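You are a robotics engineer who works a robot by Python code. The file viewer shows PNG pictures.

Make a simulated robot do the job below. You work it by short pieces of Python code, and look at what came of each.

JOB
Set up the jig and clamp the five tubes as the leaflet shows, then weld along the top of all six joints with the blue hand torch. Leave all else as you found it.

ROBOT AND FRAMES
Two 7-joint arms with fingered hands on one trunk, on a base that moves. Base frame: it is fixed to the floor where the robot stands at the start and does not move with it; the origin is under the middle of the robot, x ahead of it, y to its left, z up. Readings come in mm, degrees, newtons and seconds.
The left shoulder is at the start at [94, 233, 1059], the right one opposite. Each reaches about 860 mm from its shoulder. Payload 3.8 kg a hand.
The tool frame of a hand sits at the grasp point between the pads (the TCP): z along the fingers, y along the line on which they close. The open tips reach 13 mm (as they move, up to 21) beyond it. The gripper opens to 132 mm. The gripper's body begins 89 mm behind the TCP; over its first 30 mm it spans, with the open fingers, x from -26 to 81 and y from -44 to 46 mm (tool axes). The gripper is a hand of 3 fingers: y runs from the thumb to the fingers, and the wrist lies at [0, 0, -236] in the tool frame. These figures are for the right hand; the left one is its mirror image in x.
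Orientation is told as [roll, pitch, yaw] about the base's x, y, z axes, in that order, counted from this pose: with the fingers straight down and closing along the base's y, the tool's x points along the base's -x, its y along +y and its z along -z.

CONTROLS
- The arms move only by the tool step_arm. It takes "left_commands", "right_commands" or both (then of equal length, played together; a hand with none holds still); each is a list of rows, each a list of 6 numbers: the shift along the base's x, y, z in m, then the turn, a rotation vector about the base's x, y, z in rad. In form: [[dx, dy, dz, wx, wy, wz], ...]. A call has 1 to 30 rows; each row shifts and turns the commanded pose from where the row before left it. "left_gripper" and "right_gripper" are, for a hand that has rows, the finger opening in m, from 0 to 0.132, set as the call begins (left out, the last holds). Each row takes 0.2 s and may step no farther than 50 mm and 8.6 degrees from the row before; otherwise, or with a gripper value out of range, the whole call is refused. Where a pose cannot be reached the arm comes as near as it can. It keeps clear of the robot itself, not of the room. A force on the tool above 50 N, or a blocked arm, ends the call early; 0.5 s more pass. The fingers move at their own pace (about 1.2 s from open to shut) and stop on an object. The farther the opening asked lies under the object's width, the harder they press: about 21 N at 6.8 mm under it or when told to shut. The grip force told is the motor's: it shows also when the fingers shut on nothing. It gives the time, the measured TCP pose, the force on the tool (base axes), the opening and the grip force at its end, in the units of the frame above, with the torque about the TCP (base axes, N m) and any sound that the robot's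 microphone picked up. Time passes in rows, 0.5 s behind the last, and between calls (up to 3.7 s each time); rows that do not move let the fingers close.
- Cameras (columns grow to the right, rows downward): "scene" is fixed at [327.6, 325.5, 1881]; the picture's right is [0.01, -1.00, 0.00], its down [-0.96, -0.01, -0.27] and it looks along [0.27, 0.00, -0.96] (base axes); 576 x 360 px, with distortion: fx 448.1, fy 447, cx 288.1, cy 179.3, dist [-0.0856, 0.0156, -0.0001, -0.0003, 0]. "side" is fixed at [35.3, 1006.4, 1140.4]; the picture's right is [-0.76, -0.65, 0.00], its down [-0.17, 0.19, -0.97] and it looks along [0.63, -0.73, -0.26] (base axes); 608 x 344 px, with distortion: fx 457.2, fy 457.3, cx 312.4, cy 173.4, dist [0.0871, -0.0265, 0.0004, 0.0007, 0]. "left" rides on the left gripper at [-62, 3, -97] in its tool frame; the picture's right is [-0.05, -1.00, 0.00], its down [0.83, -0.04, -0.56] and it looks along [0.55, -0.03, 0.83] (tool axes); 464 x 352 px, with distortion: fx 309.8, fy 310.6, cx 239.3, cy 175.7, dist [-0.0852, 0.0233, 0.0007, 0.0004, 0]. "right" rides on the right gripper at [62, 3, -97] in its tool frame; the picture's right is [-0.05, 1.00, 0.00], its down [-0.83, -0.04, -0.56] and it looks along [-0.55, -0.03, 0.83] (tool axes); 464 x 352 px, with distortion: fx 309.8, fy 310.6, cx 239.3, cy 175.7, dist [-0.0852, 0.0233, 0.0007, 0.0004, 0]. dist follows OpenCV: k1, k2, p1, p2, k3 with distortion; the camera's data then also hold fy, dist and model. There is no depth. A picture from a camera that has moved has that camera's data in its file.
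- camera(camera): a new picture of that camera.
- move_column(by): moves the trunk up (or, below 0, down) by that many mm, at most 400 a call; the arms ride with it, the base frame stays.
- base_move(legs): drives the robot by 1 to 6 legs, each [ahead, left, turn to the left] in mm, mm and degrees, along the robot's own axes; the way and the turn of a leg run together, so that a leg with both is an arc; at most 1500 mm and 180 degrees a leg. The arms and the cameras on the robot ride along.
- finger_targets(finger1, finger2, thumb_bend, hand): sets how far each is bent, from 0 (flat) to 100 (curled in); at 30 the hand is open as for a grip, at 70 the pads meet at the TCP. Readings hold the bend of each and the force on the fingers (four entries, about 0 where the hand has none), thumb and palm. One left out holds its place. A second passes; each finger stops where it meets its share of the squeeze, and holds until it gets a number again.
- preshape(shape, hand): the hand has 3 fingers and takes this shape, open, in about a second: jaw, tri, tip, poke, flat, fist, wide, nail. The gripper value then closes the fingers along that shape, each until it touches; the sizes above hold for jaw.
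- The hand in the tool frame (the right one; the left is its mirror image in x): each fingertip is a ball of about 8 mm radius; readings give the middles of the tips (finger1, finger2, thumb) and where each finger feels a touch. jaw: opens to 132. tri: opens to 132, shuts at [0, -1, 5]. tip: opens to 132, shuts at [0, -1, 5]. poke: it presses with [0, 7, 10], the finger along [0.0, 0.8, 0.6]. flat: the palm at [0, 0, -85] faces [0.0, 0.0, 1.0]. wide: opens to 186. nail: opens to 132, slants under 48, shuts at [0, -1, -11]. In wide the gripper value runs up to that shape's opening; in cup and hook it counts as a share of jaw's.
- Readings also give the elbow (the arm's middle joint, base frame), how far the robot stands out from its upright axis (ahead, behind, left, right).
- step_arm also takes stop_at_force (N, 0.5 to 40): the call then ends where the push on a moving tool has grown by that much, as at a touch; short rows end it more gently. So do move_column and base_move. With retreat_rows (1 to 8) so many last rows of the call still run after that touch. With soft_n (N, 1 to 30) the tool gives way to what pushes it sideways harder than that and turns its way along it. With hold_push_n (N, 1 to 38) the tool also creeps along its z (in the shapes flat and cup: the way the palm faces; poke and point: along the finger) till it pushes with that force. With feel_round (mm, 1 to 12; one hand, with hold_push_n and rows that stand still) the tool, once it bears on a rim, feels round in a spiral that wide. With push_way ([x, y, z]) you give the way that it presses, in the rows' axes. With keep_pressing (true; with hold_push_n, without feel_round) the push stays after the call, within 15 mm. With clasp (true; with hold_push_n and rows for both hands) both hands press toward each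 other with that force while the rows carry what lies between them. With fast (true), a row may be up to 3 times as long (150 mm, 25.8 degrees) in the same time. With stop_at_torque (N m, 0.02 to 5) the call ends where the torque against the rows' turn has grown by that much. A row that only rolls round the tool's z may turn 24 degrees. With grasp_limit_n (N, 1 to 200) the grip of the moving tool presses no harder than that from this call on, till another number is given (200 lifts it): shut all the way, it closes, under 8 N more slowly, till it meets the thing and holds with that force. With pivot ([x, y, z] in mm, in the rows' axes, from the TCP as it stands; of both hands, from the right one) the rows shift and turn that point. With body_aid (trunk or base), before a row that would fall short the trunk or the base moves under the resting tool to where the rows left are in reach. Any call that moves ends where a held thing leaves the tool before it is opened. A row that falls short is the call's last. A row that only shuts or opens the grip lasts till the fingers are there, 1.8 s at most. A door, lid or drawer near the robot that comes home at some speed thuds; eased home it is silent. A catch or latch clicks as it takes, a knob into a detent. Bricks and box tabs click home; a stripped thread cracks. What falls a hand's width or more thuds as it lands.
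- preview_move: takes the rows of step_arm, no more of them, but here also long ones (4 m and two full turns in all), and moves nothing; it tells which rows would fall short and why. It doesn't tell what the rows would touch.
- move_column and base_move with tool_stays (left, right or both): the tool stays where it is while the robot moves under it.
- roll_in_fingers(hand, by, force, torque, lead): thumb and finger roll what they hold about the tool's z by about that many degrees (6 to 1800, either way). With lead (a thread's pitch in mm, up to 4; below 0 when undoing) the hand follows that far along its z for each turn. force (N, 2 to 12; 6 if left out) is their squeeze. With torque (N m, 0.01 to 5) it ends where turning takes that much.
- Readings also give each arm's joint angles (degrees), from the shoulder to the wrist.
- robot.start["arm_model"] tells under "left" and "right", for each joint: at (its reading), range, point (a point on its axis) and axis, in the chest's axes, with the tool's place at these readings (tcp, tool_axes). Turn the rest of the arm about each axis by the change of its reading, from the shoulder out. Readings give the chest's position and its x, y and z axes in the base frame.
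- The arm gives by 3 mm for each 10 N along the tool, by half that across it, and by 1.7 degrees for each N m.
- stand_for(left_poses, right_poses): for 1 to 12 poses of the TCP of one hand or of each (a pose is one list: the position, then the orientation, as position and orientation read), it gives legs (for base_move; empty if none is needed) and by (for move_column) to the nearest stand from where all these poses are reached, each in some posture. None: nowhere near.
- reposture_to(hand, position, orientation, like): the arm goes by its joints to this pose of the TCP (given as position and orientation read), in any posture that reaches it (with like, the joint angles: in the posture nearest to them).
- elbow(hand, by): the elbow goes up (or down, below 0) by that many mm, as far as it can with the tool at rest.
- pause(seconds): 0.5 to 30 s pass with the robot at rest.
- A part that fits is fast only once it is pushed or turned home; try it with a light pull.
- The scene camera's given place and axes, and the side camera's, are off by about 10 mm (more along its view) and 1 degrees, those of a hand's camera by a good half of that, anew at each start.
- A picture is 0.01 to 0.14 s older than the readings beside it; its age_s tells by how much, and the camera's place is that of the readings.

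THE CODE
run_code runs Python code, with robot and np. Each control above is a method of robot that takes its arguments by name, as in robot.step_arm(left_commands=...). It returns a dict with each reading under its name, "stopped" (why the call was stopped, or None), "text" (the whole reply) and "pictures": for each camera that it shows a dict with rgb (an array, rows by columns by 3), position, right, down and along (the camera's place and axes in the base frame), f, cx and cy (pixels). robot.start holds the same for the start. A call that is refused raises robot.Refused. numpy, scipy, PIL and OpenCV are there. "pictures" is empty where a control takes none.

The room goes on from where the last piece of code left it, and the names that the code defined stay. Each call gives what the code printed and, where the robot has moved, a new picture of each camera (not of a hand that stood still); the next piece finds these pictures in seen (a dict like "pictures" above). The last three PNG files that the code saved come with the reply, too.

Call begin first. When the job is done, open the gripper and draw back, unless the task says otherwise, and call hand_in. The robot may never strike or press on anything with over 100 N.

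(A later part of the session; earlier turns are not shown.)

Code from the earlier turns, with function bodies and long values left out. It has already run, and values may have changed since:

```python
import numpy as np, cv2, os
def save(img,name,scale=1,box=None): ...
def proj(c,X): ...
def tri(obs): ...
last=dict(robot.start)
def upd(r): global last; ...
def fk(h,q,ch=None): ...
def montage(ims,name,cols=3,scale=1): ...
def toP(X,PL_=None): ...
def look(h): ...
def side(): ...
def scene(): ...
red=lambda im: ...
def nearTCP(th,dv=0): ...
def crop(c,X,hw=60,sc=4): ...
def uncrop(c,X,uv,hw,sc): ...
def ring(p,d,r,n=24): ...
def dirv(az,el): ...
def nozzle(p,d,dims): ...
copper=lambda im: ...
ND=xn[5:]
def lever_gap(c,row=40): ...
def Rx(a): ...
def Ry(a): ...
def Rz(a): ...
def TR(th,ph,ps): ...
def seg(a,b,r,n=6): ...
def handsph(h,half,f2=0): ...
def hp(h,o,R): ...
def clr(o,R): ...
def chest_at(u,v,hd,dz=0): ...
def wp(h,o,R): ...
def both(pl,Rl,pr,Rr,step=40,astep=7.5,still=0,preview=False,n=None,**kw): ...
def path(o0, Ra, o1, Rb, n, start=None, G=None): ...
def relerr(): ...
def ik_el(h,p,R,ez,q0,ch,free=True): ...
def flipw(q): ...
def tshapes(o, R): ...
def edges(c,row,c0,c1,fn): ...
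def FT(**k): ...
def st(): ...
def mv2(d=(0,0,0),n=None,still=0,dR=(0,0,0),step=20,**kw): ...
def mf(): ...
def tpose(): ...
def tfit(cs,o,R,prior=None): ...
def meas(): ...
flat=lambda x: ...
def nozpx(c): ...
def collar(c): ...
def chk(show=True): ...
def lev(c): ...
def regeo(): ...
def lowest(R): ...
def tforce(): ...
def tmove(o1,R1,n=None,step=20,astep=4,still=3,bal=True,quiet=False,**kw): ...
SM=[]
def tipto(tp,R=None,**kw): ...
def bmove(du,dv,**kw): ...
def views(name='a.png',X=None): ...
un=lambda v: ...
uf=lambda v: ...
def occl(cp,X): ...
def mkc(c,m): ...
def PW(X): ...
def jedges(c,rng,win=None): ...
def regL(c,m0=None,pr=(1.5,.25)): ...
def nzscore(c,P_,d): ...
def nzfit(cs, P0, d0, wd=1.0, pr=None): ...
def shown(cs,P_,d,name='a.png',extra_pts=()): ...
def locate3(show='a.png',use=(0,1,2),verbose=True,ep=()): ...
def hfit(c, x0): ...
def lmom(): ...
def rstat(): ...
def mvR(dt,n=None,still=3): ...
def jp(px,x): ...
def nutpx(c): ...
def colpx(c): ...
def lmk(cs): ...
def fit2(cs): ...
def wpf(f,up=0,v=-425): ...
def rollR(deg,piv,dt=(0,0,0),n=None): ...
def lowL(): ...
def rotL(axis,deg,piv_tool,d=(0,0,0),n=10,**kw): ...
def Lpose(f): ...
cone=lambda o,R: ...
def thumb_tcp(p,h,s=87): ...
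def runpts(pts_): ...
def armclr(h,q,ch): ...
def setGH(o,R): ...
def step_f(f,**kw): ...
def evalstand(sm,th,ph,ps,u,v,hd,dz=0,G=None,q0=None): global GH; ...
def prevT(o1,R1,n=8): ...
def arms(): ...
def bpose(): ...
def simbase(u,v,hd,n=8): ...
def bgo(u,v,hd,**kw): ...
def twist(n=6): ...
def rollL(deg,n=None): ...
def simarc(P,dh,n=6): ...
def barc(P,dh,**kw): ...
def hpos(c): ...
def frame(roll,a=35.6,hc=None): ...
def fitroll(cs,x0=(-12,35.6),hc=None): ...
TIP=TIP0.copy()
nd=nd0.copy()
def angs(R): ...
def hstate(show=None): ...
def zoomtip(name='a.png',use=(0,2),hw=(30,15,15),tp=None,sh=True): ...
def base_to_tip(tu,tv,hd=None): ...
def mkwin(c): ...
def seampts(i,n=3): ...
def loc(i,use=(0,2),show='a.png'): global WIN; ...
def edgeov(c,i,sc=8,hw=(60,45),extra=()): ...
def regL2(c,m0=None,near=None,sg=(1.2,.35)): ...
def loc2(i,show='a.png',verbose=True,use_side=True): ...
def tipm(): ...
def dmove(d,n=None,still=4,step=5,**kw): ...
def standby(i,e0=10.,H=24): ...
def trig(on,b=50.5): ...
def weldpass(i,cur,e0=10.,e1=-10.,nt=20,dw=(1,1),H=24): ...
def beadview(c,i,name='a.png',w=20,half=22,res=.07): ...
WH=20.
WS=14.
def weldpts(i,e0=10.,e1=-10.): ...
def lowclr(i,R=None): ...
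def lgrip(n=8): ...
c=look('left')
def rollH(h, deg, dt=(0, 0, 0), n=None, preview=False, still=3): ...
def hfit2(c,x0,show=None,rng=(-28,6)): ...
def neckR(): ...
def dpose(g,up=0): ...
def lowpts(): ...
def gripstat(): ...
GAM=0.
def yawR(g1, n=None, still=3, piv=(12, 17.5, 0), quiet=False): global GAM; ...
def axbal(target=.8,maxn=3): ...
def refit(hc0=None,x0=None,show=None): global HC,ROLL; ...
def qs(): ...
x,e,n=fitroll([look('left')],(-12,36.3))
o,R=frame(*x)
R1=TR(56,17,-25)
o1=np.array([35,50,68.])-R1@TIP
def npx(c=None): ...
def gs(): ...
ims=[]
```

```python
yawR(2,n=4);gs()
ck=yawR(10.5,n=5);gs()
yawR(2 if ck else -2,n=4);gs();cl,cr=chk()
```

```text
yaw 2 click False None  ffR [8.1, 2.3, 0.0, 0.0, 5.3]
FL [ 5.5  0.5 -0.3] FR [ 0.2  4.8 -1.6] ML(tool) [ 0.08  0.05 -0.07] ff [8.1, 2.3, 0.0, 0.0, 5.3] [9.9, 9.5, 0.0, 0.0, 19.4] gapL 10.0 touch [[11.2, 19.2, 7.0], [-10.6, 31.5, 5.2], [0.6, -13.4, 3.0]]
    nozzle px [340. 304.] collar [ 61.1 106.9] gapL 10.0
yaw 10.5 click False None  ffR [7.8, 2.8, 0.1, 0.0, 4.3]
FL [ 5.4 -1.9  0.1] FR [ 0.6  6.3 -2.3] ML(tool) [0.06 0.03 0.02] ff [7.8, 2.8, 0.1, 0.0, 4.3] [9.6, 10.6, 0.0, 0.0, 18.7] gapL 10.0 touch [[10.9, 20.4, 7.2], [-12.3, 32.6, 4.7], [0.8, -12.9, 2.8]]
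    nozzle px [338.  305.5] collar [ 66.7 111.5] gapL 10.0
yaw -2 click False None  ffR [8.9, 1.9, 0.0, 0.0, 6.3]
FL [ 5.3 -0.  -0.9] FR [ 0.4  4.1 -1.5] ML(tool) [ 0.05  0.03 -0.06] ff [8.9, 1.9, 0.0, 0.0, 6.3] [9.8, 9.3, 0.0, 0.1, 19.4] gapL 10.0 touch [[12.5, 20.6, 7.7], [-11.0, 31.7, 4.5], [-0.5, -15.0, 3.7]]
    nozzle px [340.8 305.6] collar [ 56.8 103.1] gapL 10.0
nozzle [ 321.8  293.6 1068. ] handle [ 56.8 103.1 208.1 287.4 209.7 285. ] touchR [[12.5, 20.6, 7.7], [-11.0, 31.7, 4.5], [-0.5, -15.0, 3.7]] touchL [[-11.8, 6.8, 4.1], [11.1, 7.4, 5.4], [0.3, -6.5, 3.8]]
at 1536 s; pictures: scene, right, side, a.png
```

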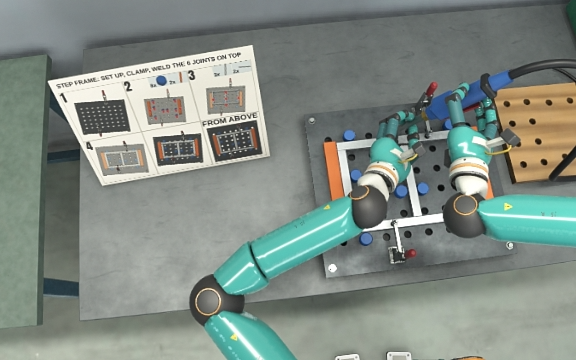

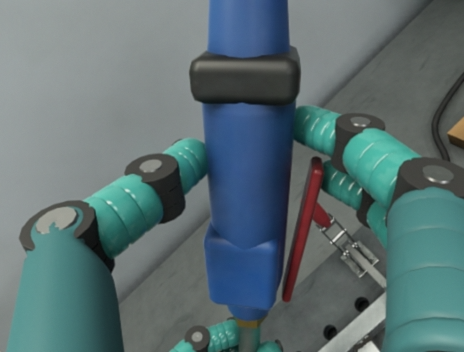

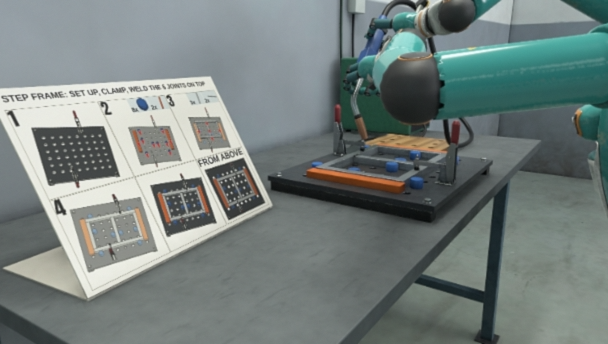

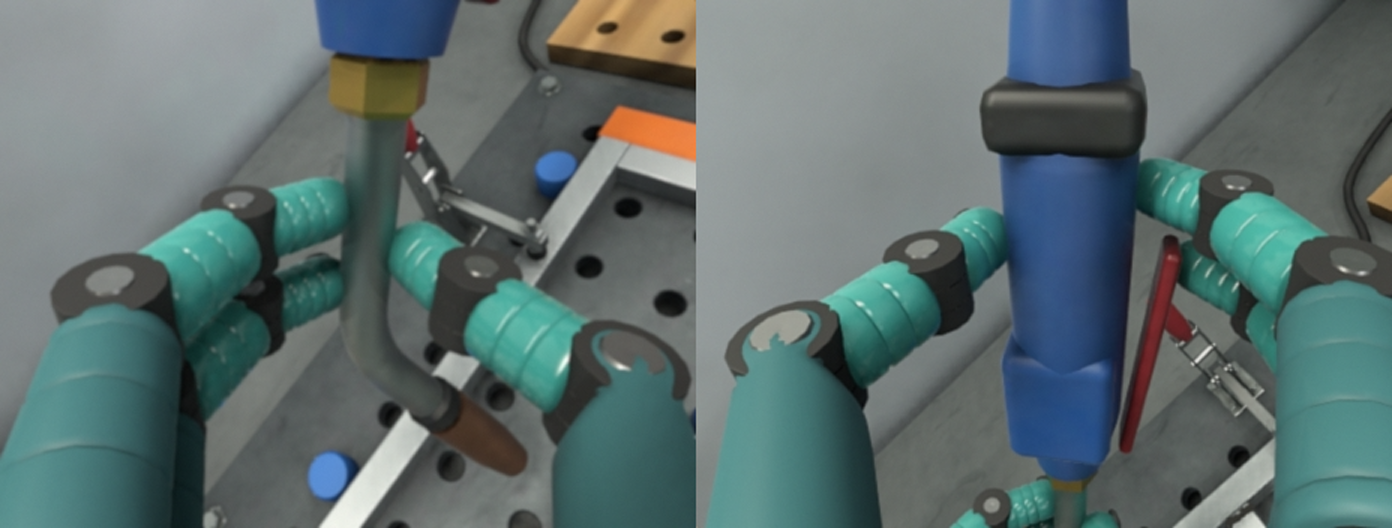

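```python
ck=yawR(10.5,n=6);gs()
if not ck: ck=yawR(12,n=1);gs()
yawR(-2.5,n=6);gs()
```

```text
yaw 10.5 click False None  ffR [7.9, 2.8, 0.0, 0.0, 4.4]
FL [ 4.9 -1.8  0.1] FR [ 0.9  6.  -2.2] ML(tool) [ 0.1   0.01 -0.01] ff [7.9, 2.8, 0.0, 0.0, 4.4] [9.8, 10.5, 0.0, 0.0, 18.7] gapL 10.0 touch [[10.5, 20.5, 6.7], [-11.4, 33.1, 4.9], [0.7, -13.4, 2.8]]
    nozzle px [339.2 306.2] collar [ 66.8 111.8] gapL 10.0
yaw 12 click True None heard: click ffR [6.1, 3.1, 0.0, 0.0, 2.7]
FL [ 5.2 -2.  -0.1] FR [ 0.7  6.4 -2. ] ML(tool) [ 0.09  0.02 -0.07] ff [6.1, 3.1, 0.0, 0.0, 2.7] [10.9, 9.4, 0.0, 0.1, 18.6] gapL 10.0 touch [[9.4, 14.9, 6.4], [-12.7, 29.1, 6.2], [2.5, -18.4, 5.9]]
    nozzle px [345.7 306.5] collar [ 66.1 116.9] gapL 10.0
yaw -2.5 click False None  ffR [11.1, 1.8, 0.1, 0.1, 8.4]
FL [ 5.2 -0.3 -0.1] FR [ 0.4  5.  -1.9] ML(tool) [-0.01 -0.02  0.03] ff [11.1, 1.8, 0.1, 0.1, 8.4] [9.4, 10.2, 0.1, 0.1, 19.9] gapL 10.1 touch [[11.4, 20.3, 7.4], [-10.0, 34.0, 4.5], [-0.6, -14.7, 3.1]]
    nozzle px [338.6 302. ] collar [ 58.1 105.1] gapL 10.1
at 1541 s; pictures: scene, side
```

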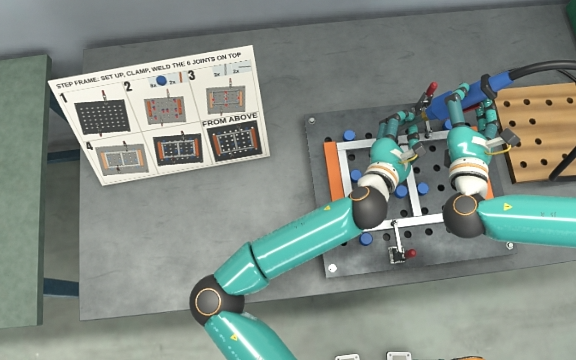

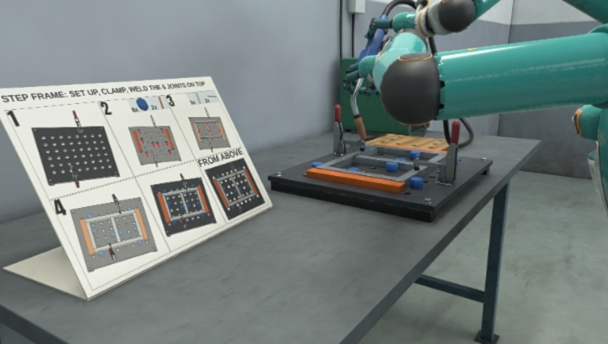

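```python
upd(robot.pause(seconds=1));st();rstat();twist(4);cr=gs();print(hfit2(cr,[2,1],'b.png',rng=(-28,12)),neckR());lgrip(3)
```

```text
t 1542.4 bend [59.0, 51.0, 62.0] ff [11.2, 2.0, 0.1, 0.0, 8.8, 0.1] tips [[11.8, 25.2, 7.3], [-12.5, 38.7, 5.6], [0.7, -21.5, 3.0]] 
   FR [-0.7, -2.2, -3.9] [0.2, 0.02, -0.14] FL [0.6, 3.1, -4.0] [0.04, 0.01, 0.02] gapL 10.1 21.2 [9.3, 10.3, 0.0, 0.0, 20.1, 0.0]
FL [4.7 0.1 0.1] FR [ 0.6  4.3 -1.7] ML(tool) [-0.01  0.04  0.02] ff [11.2, 2.0, 0.1, 0.0, 8.8] [9.3, 10.3, 0.0, 0.0, 20.1] gapL 10.1 touch [[12.4, 20.6, 6.4], [-10.8, 33.0, 5.8], [-0.5, -14.1, 4.5]]
twist L,R [0.025 0.085] sum 0.109 +- 0.011
    nozzle px [338.7 301.9] collar [ 57.8 104.7] gapL 10.1
(array([2.15 , 0.014]), np.float64(0.31), 61) [-140.097   -5.254   -4.634]
touch [[-12.2, 6.8, 5.2], [11.3, 7.6, 4.7], [0.3, -7.1, 3.5]] z 4.23 M [0.013 0.062 0.012] tips [[-12.0, 13.2, 3.7], [12.5, 12.0, 4.6], [-0.8, -12.8, 3.6]] 10.1
at 1546 s; pictures: scene, side, b.png
```

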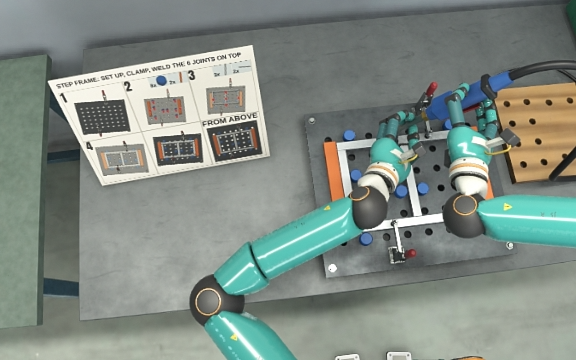

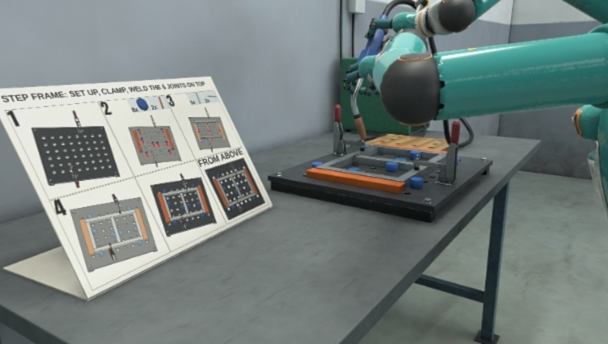

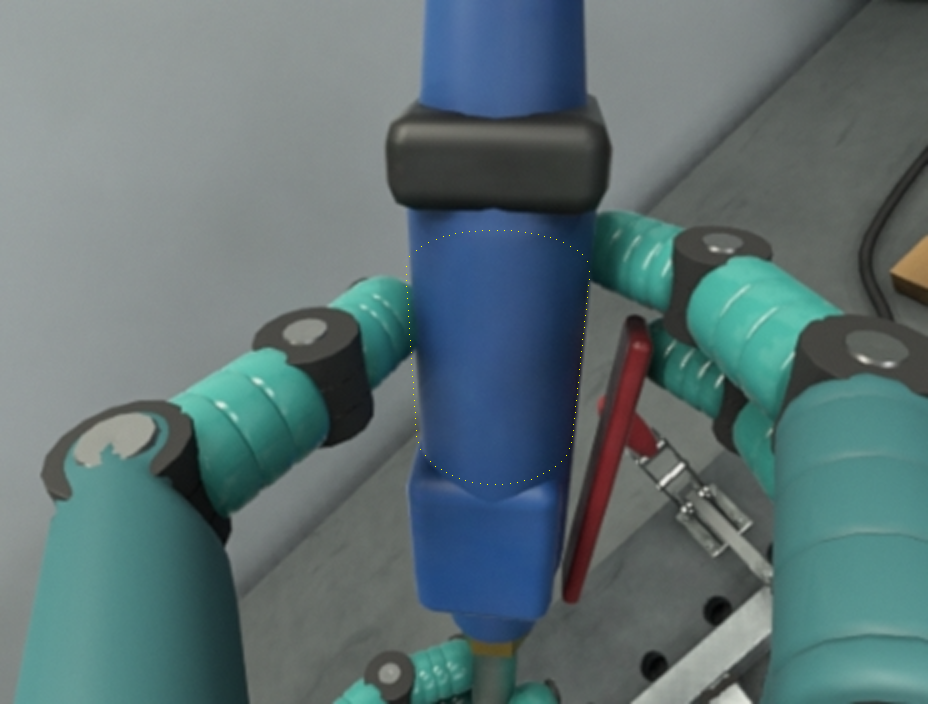

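```python
s=scene();d=side()
lf=[]
for a,b in (((103,185),(88,298)),((270,156),(273,206)),((253,45),(211,77))):
    X,res=tri([(s,np.array(a,float)),(d,np.array(b,float))]);lf.append(toP(X));print(toP(X).round(0),res)
A,B,C=lf;LF=np.array([[*(B+(A-B)*i+(C-B)*j),12] for i in np.linspace(0,1,14) for j in np.linspace(0,1,9)])
def lfclr():
    out=[]
    for h in('left',):
        pts=toP(fk(h,last[h+'_joint angles'])[2]);X=np.vstack([np.linspace(pts[1],pts[3],6),np.linspace(pts[3],pts[-1],6)])
        out.append((np.linalg.norm(X[:,None]-LF[None,:,:3],axis=2)-65).min())
    return round(out[0])
print(lfclr())
refit((2.1,0),(-14,36))
base_to_tip(80,160);print(lfclr(),lowclr(3));arms();gs()
```

```text
[ 84. 738. -33.] [array([-1.1, -0.9]), array([2.7, 0.7])]
[110. 320. -33.] [array([-0.2, -0.3]), array([0.4, 0.1])]
[259. 329. 228.] [array([-0.3, -0.3]), array([0.4, 0.2])]
285
handle [ 2.  -0.8] 0.3 roll,a [-11.9  38.8] 0.19 angs [ 55.6  17.3 -25.5] tip [34.8 51.5 71.2] collar [ 57.7 104.7] neck [-140.1   -5.3   -4.6]
min clr L,R,torch,armL,armR [140. 150. 125. 132. 158.] tip end [ 80.  160.   71.2]
base [-532.6  126.2   -3.8] None  tip [ 79.3 161.   71. ] FL [4.  0.2 0.1] FR [ 1.7  4.9 -2.3] sum [-0.4 -0.8 -7.8] [10.9, 1.9, 0.0, 0.0, 8.2] [8.9, 10.7, 0.1, 0.1, 20.0]
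207 [159. 106. 127. 176. 139.]
   qL [83.8, 62.5, -50.1, 113.1, 41.3, -47.0, 109.3] qR [146.1, 33.8, -109.6, 97.2, 48.6, -86.8, -120.3] armclr [209, 180] elbows [-186.  546.  228.] [-215. -116.  465.] clr [183. 158. 176.]
    nozzle px [336.8 303.2] collar [ 57.7 104.6] gapL 10.1
at 1549 s; pictures: scene, right, left, side
```

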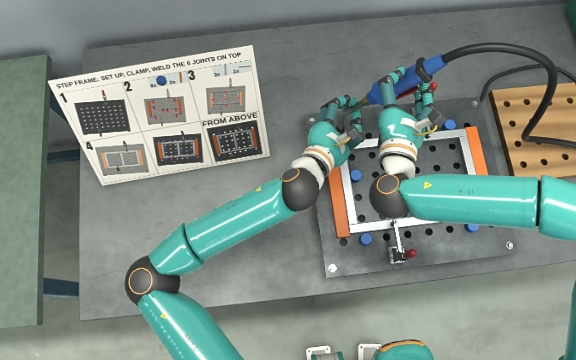

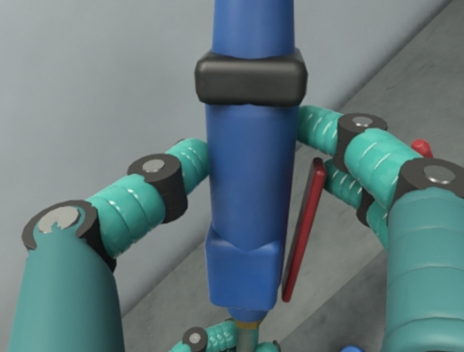

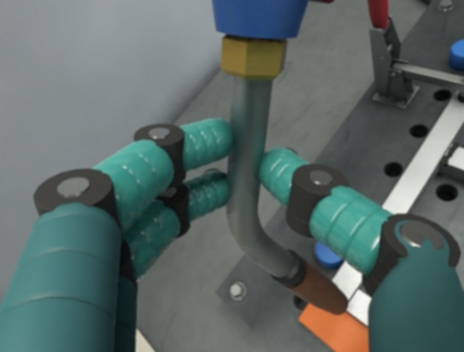

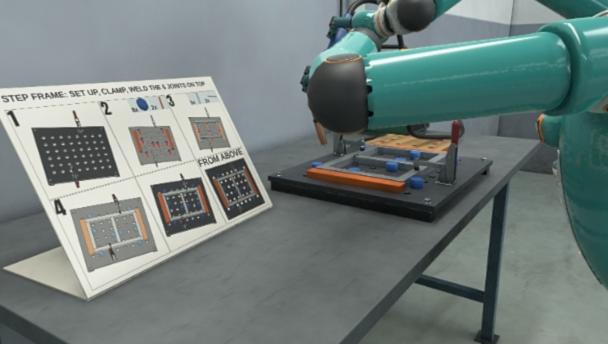

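```python
import inspect
st(); rstat(); print(tipm().round(1), angs(tpose()[1]) if callable(angs) else angs, bpose(), lowclr(3), npx(), GAM)
cl=look('left');cr=look('right');cs_=scene();cd=side()
montage([cl['rgb'],cr['rgb']],'a.png',2)
save(cs_['rgb'],'b.png',2); save(cd['rgb'],'c.png',2)
```

```text
t 1548.6 bend [58.0, 51.0, 62.0] ff [10.9, 1.9, 0.0, 0.0, 8.2, 0.1] tips [[11.8, 25.2, 7.3], [-12.5, 38.7, 5.6], [0.0, -19.8, 3.4]] 
   FR [0.4, -2.5, -4.5] [0.21, 0.02, -0.1] FL [0.4, 2.1, -2.7] [0.04, 0.0, -0.04] gapL 10.1 20.9 [8.9, 10.7, 0.1, 0.1, 20.0, 0.0]
FL [4.  0.2 0.1] FR [ 1.7  4.9 -2.3] ML(tool) [0.03 0.01 0.05] ff [10.9, 1.9, 0.0, 0.0, 8.2] [8.9, 10.7, 0.1, 0.1, 20.0] gapL 10.1 touch [[12.2, 20.9, 7.5], [-10.7, 33.3, 5.9], [0.0, -13.7, 3.8]]
[ 79.3 161.   71. ] [ 55.3  17.4 -25.7] [-532.583  126.221   -3.815] [159. 106. 127. 176. 139.] [336.8 303.1] -2.5
at 1549 s; pictures: a.png, b.png, c.png
```

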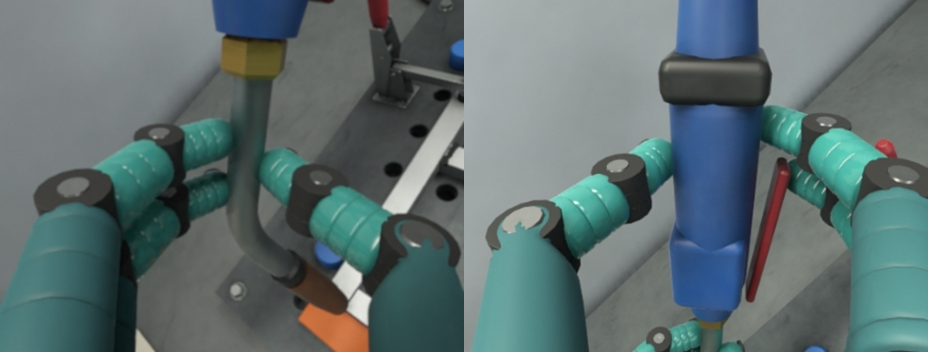

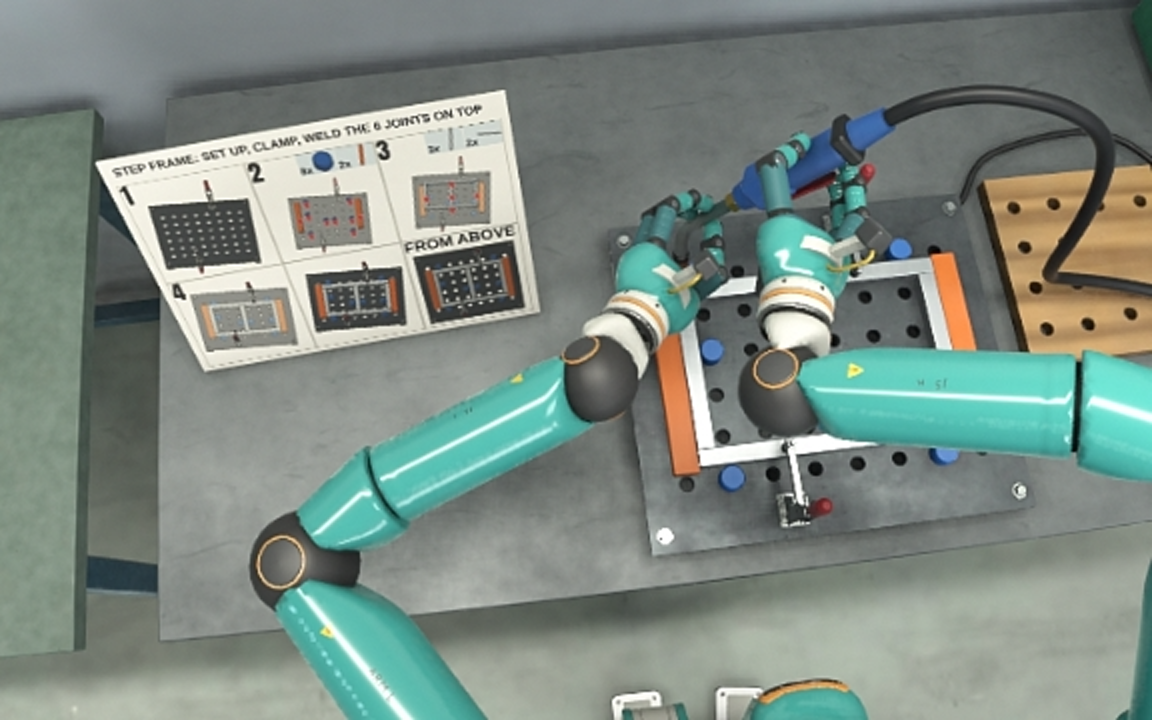

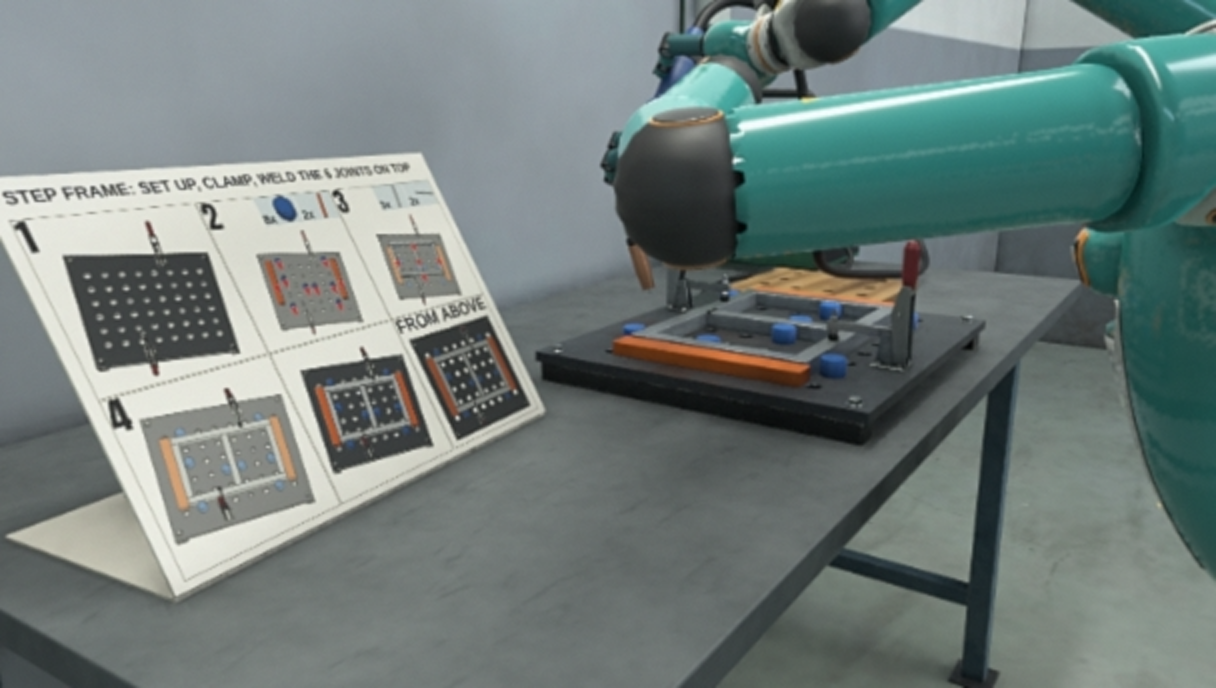

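```python
o,R=tpose();print('d',(R@nd).round(3),'WH',WH,WS,weldpts(3,8.5,-10))
standby(3,0.)
rstat()
tp,d=loc2(3);print(d.round(3),(tpose()[1]@nd).round(3))
```

```text
d [-0.339 -0.025 -0.941] WH 20.0 14.0 (array([ 91.412, 158.512,  20.   ]), array([ 91.412, 140.012,  20.   ]), array([0.175, 0.013, 1.   ]))
standby [ 95.6 151.   44.3]
FL [ 2.7  0.4 -0.4] FR [ 2.9  3.6 -1.8] ML(tool) [ 0.   -0.02  0.02] ff [10.7, 2.0, 0.0, 0.1, 8.6] [8.9, 10.6, 0.0, 0.0, 20.0] gapL 10.1 touch [[12.4, 21.3, 7.0], [-10.3, 33.4, 6.0], [0.3, -13.6, 4.1]]
wire [ 97.9 150.   41.6] at model height [ 97.4 150.   44.3] model [ 95.6 151.   44.3] dist 219.8 reg [ 0.5  0.6  2.3 -0.3 -0.1  0.4] 104 0.14 [(58, 0.07, 0.95), (25, 0.14, 0.28)]
[-0.342 -0.037 -0.939] [-0.339 -0.026 -0.94 ]
at 1551 s; pictures: scene, right, left, side, a.png
```

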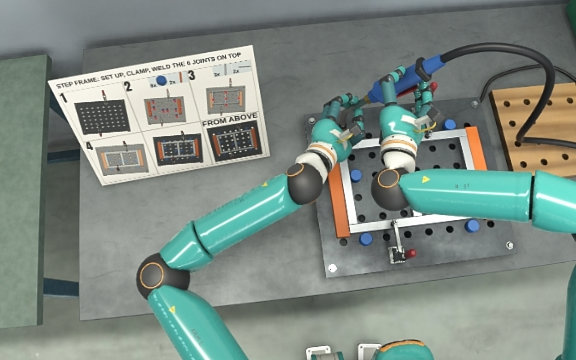

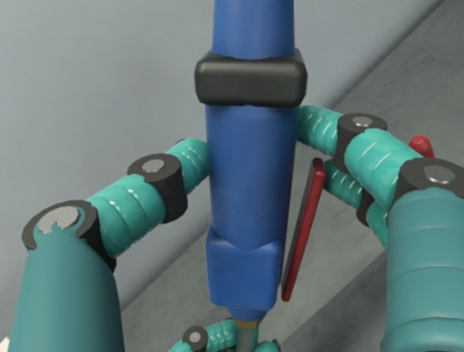

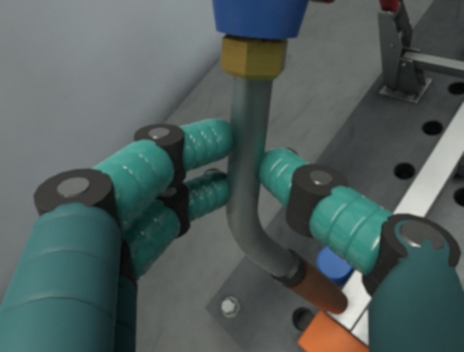

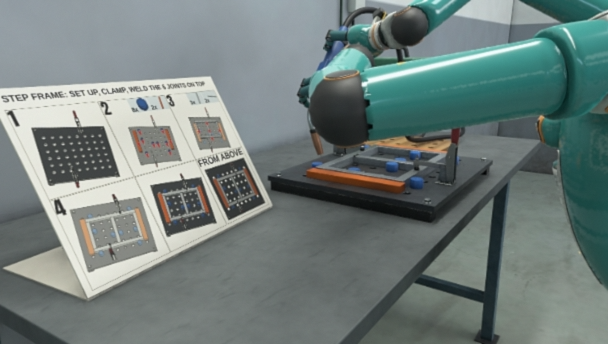

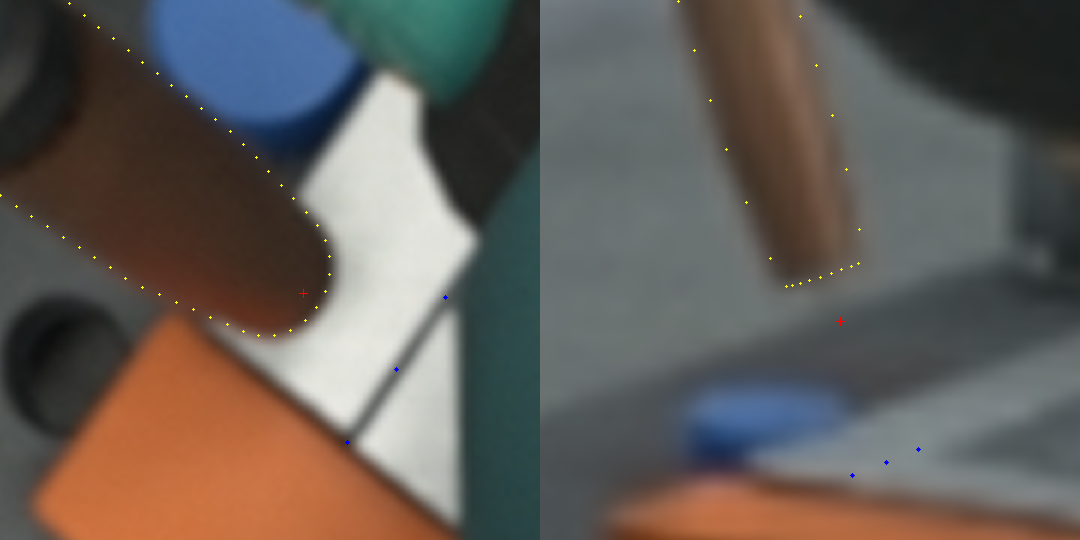

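```python
dmove([-3,-1,-17],step=5,still=5);f0=sum(mf());print(tipm().round(1),f0.round(1))
for k in range(9):
    dmove([0,0,-1.5],n=1,still=5);f=sum(mf());print(tipm().round(1),(f-f0).round(1),mf()[0],mf()[1])
    if (f-f0)[2]>.8: break
```

```text
[ 93.5 149.2  28.8] [-0.1 -0.7 -7.2]
[ 93.1 148.8  25.9] [-0.1  0.6 -0.3] [-0.15  1.77 -2.87] [-0.04 -1.85 -4.62]
[ 92.1 148.5  24.7] [-0.3  0.4  0.1] [-0.28  0.7  -2.03] [-0.08 -1.   -5.08]
[ 92.3 148.5  22.8] [-0.6  0.2 -0.1] [-0.36  1.3  -2.98] [-0.32 -1.74 -4.35]
[ 93.3 149.1  21.9] [-0.3  0.4  0.1] [-0.35  1.49 -2.98] [-0.07 -1.71 -4.09]
[ 92.2 149.3  20.9] [-0.6  0.5 -0. ] [-0.34  1.12 -2.52] [-0.39 -1.29 -4.72]
[ 92.9 149.2  18.7] [-0.2  0.3  0.1] [-0.37  1.24 -3.03] [ 0.04 -1.59 -4.05]
[ 92.3 149.2  17.9] [-0.   0.2  0.2] [-0.17  2.15 -3.98] [ 0.04 -2.62 -3.06]
[ 93.2 148.3  17.4] [ 0.8 -0.3  4. ] [ 0.49  2.25 -1.69] [ 0.17 -3.2  -1.49]
at 1564 s; pictures: scene, right, left, side
```

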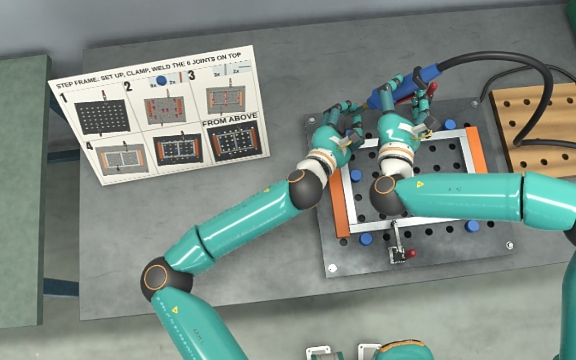

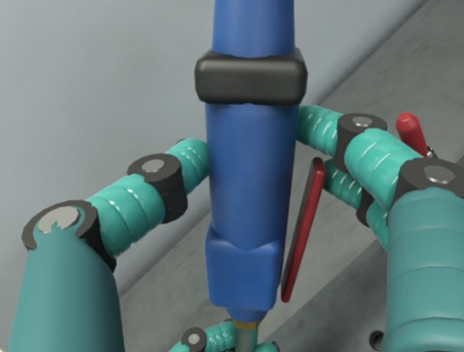

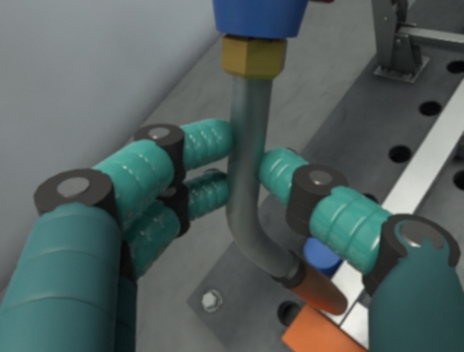

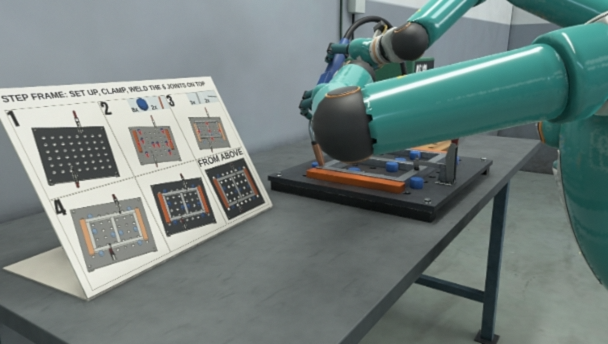

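```python
tp,d=loc2(3);tm=tipm()
dmove([0,0,8],step=4,still=4);print(tipm().round(1));rstat()
print(TIP,nd,ND)
```

```text
wire [ 94.7 149.2  13.5] at model height [ 94.  149.3  17.4] model [ 93.2 148.3  17.4] dist 220.8 reg [ 0.3  0.4  2.2 -0.4 -0.1  0.3] 109 0.14 [(52, 0.09, 1.31), (22, 0.25, 0.47)]
[ 92.5 149.1  23.6]
FL [ 4.5  0.6 -0.5] FR [ 1.4  3.5 -1.6] ML(tool) [ 0.    0.04 -0.01] ff [10.5, 1.9, 0.0, 0.0, 8.9] [9.4, 10.2, 0.0, 0.1, 20.2] gapL 10.1 touch [[12.3, 21.0, 7.0], [-11.1, 33.1, 4.8], [-0.6, -14.0, 3.5]]
[142.7  71.3   0. ] [0.713 0.701 0.   ] [ 6.902  8.72  19.038 51.463]
at 1565 s; pictures: scene, right, left, side, a.png
```

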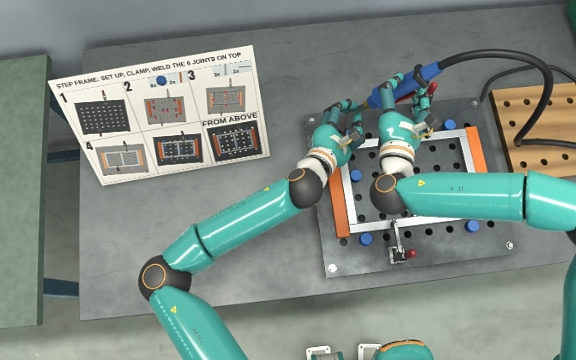

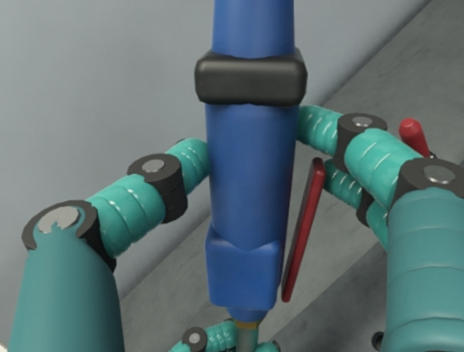

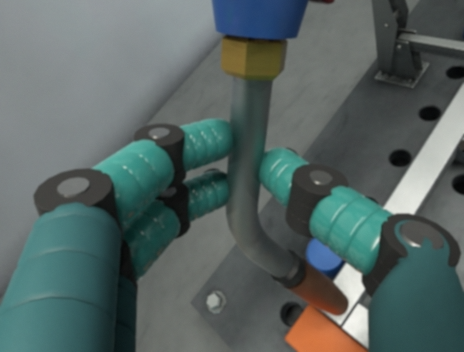

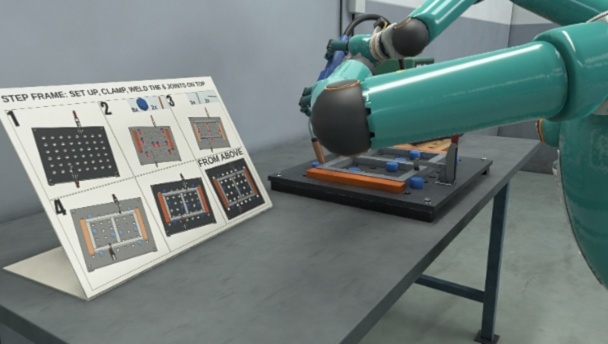

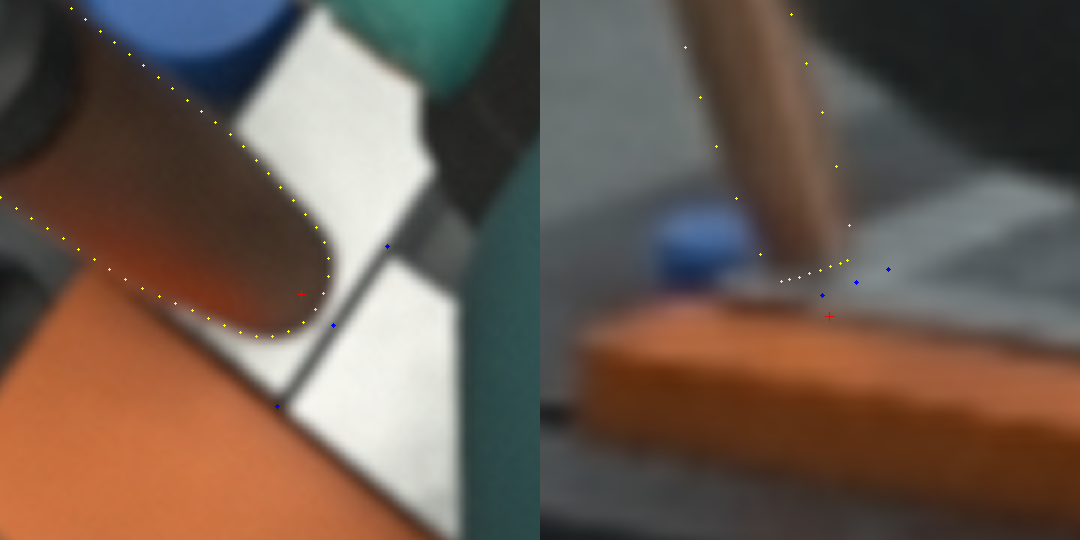

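```python
o,R=tpose();setGH(o+[1.2,0.2,-1.8],R)
standby(3,8.5)
ck=yawR(12,n=6)
print(npx())
upd(robot.pause(seconds=2));rstat();print(npx(),tipm().round(1))
```

```text
standby [ 95.6 159.3  44.7]
yaw 12 click True None heard: click ffR [10.9, 2.8, 0.0, 0.0, 7.9]
FL [ 3.7 -1.1  0.2] FR [ 1.2  5.7 -1.9] ML(tool) [-0.04 -0.02  0.01] ff [10.9, 2.8, 0.0, 0.0, 7.9] [9.7, 11.0, 0.1, 0.0, 19.6] gapL 10.5 touch [[10.5, 19.2, 7.8], [-12.6, 33.7, 6.3], [1.0, -14.2, 3.8]]
[337.6 305.6]
FL [ 4.1 -1.   0.2] FR [ 1.4  5.4 -2.4] ML(tool) [-0.01  0.05 -0.05] ff [10.7, 2.8, 0.0, 0.0, 7.9] [9.7, 10.9, 0.1, 0.0, 19.6] gapL 10.5 touch [[10.9, 19.1, 7.4], [-12.3, 33.0, 6.5], [0.6, -13.7, 3.4]]
[337.7 305.4] [ 94.4 157.   44.4]
at 1571 s; pictures: scene, right, left, side
```

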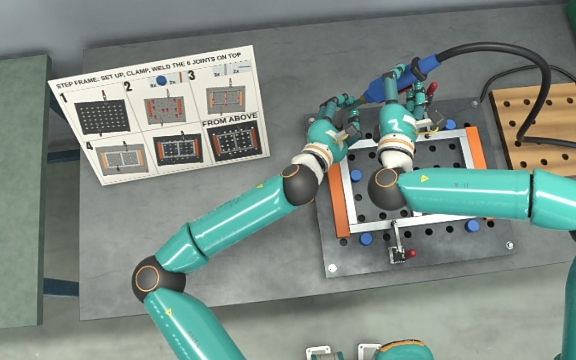

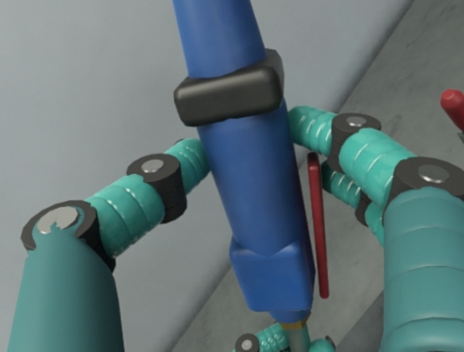

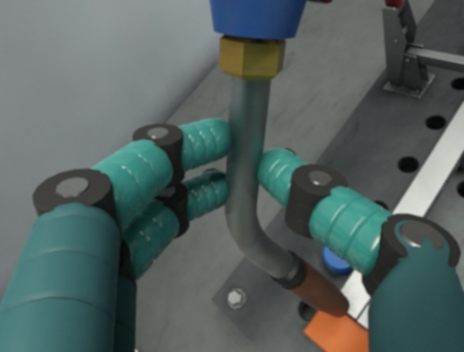

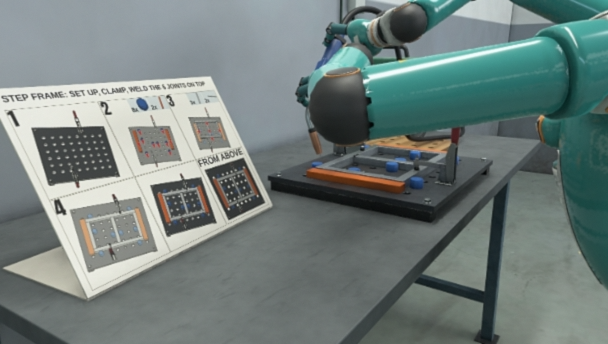

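```python
tp,d=loc2(3);print(d.round(3),(tpose()[1]@nd).round(3))
tp,d=loc2(3,show=None);print(d.round(3))
```

```text
wire [ 94.8 159.   44.9] at model height [ 94.8 159.   44.4] model [ 94.4 157.   44.4] dist 218.1 reg [ 0.7  0.5  1.5 -0.3 -0.2  0.3] 97 0.07 [(62, 0.05, 0.77), (26, 0.02, 0.36)]
[-0.354 -0.025 -0.935] [-0.342 -0.031 -0.939]
wire [ 95.  159.   44.8] at model height [ 95.  159.   44.4] model [ 94.4 157.   44.4] dist 218.2 reg [ 0.7  0.5  1.4 -0.3 -0.2  0.3] 97 0.06 [(58, -0.01, 0.83), (26, 0.08, 0.33)]
[-0.35  -0.025 -0.936]
at 1571 s; pictures: a.png
```

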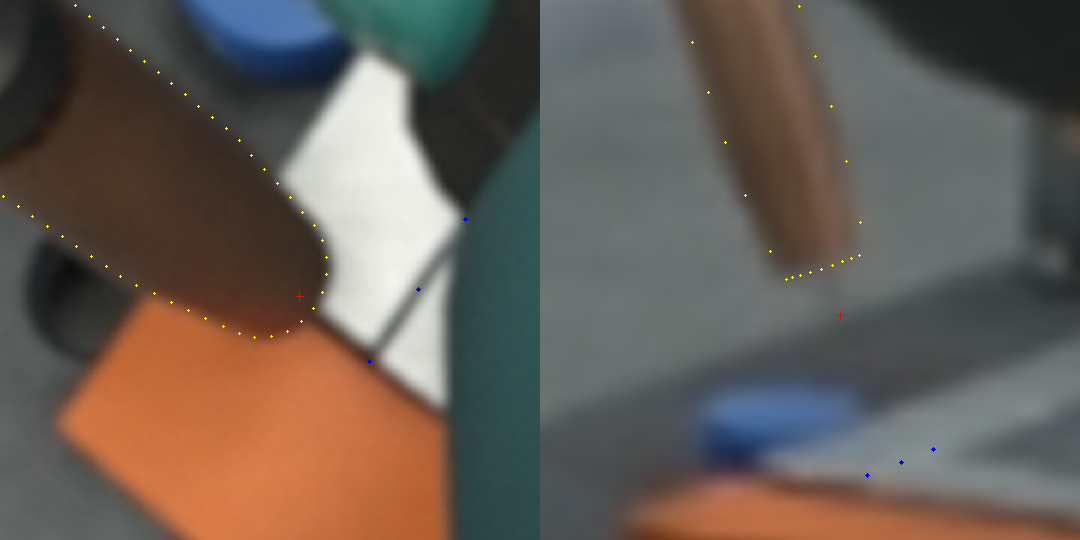

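```python
r=weldpass(3,loc2.tq,8.5,-10,nt=19)
print(r['text'][-600:])
c=regL2(r['pictures']['left'],near=np.array(SM[3]))[0]
save(c['rgb'][220:352,280:440],'a.png',6)
beadview(c,3,'b.png');
```

```text
pass 25 rows 5.4 s None  end [ 94.9 138.3  43.2] want [ 95.7 140.4  44. ] [10.6, 2.8]
 [-12.5, 38.7, 5.6], [0.2, -21.6, 2.9]]
right_touch: [[11.9, 19.0, 6.5], [-11.8, 32.7, 5.4], [1.2, -14.4, 4.0]]
right_joint angles: [141.0, 36.4, -108.9, 97.4, 43.5, -86.3, -106.8]
right_elbow: [436.7, -112.9, 1303.2]
left joints allow a turn about the tool's z of: [360.0, -150.0]
right joints allow a turn about the tool's z of: [360.0, -80.0]
trunk travel left (down, up): [-419.0, 63.0]
robot x, y, heading: [75.9, 105.7, 3.3]
stands out: [689.0, 280.0, 492.0, 308.0]
chest position: [100.9, 106.5, 1121.5]
chest axes: [[0.9323, 0.0494, -0.3583], [-0.0529, 0.9986, 0.0], [0.3578, 0.0189, 0.9336]]
Traceback (most recent call last):
  File "code281", line 3, in <module>
    c=regL2(r['pictures']['left'],near=np.array(SM[3]))[0]
            ~~~~~~~~~~~~~^^^^^^^^
KeyError: 'left'
at 1576 s; pictures: scene, right, left, side
```

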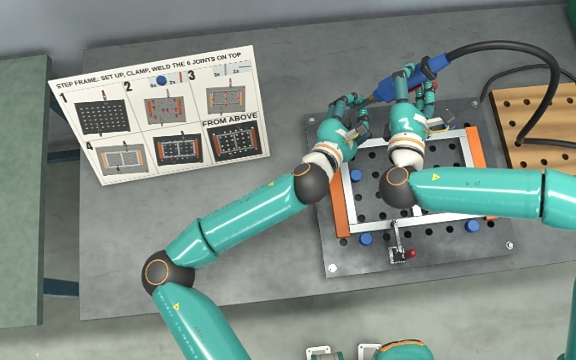

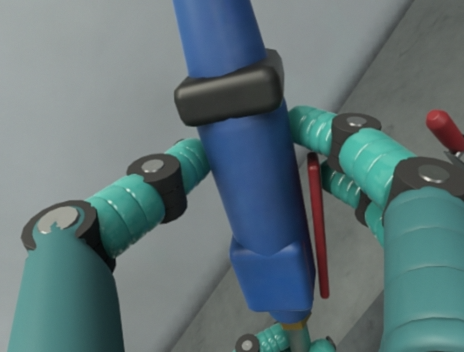

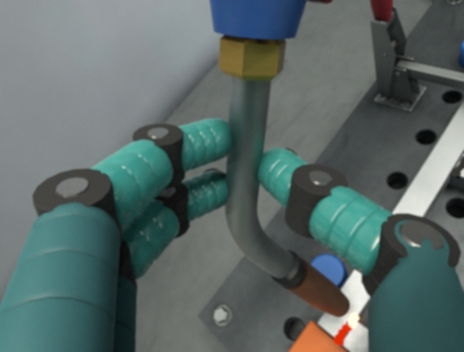

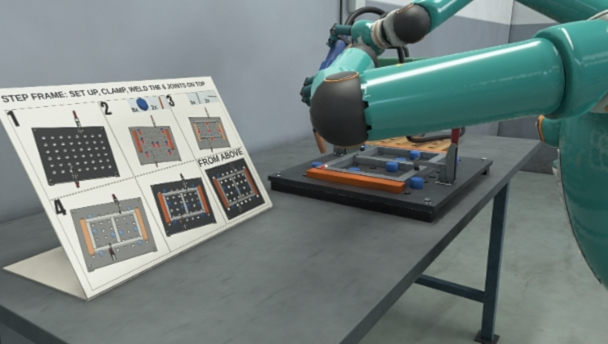

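```python
c0=look('left');c=regL2(c0,near=np.array(SM[3]))[0]
im1=beadview(c,3,None)
yawR(-2.5,n=6)
c2=regL2(look('left'),near=np.array(SM[3]))[0]
im2=beadview(c2,3,None)
montage([im1,im2],'b.png',2)
save(np.hstack([c['rgb'][250:352,290:410],c2['rgb'][250:352,290:410]]),'a.png',6)
print(npx())
```

```text
yaw -2.5 click False None  ffR [11.0, 2.2, 0.0, 0.0, 9.8]
FL [ 6.   1.  -0.5] FR [-0.4  3.1 -1.6] ML(tool) [ 0.05  0.01 -0.04] ff [11.0, 2.2, 0.0, 0.0, 9.8] [9.4, 9.7, 0.0, 0.1, 20.1] gapL 10.3 touch [[11.9, 19.3, 6.4], [-10.4, 31.6, 5.9], [0.0, -15.0, 4.2]]
[341.2 306.3]
at 1578 s; pictures: scene, right, side, b.png, a.png
```

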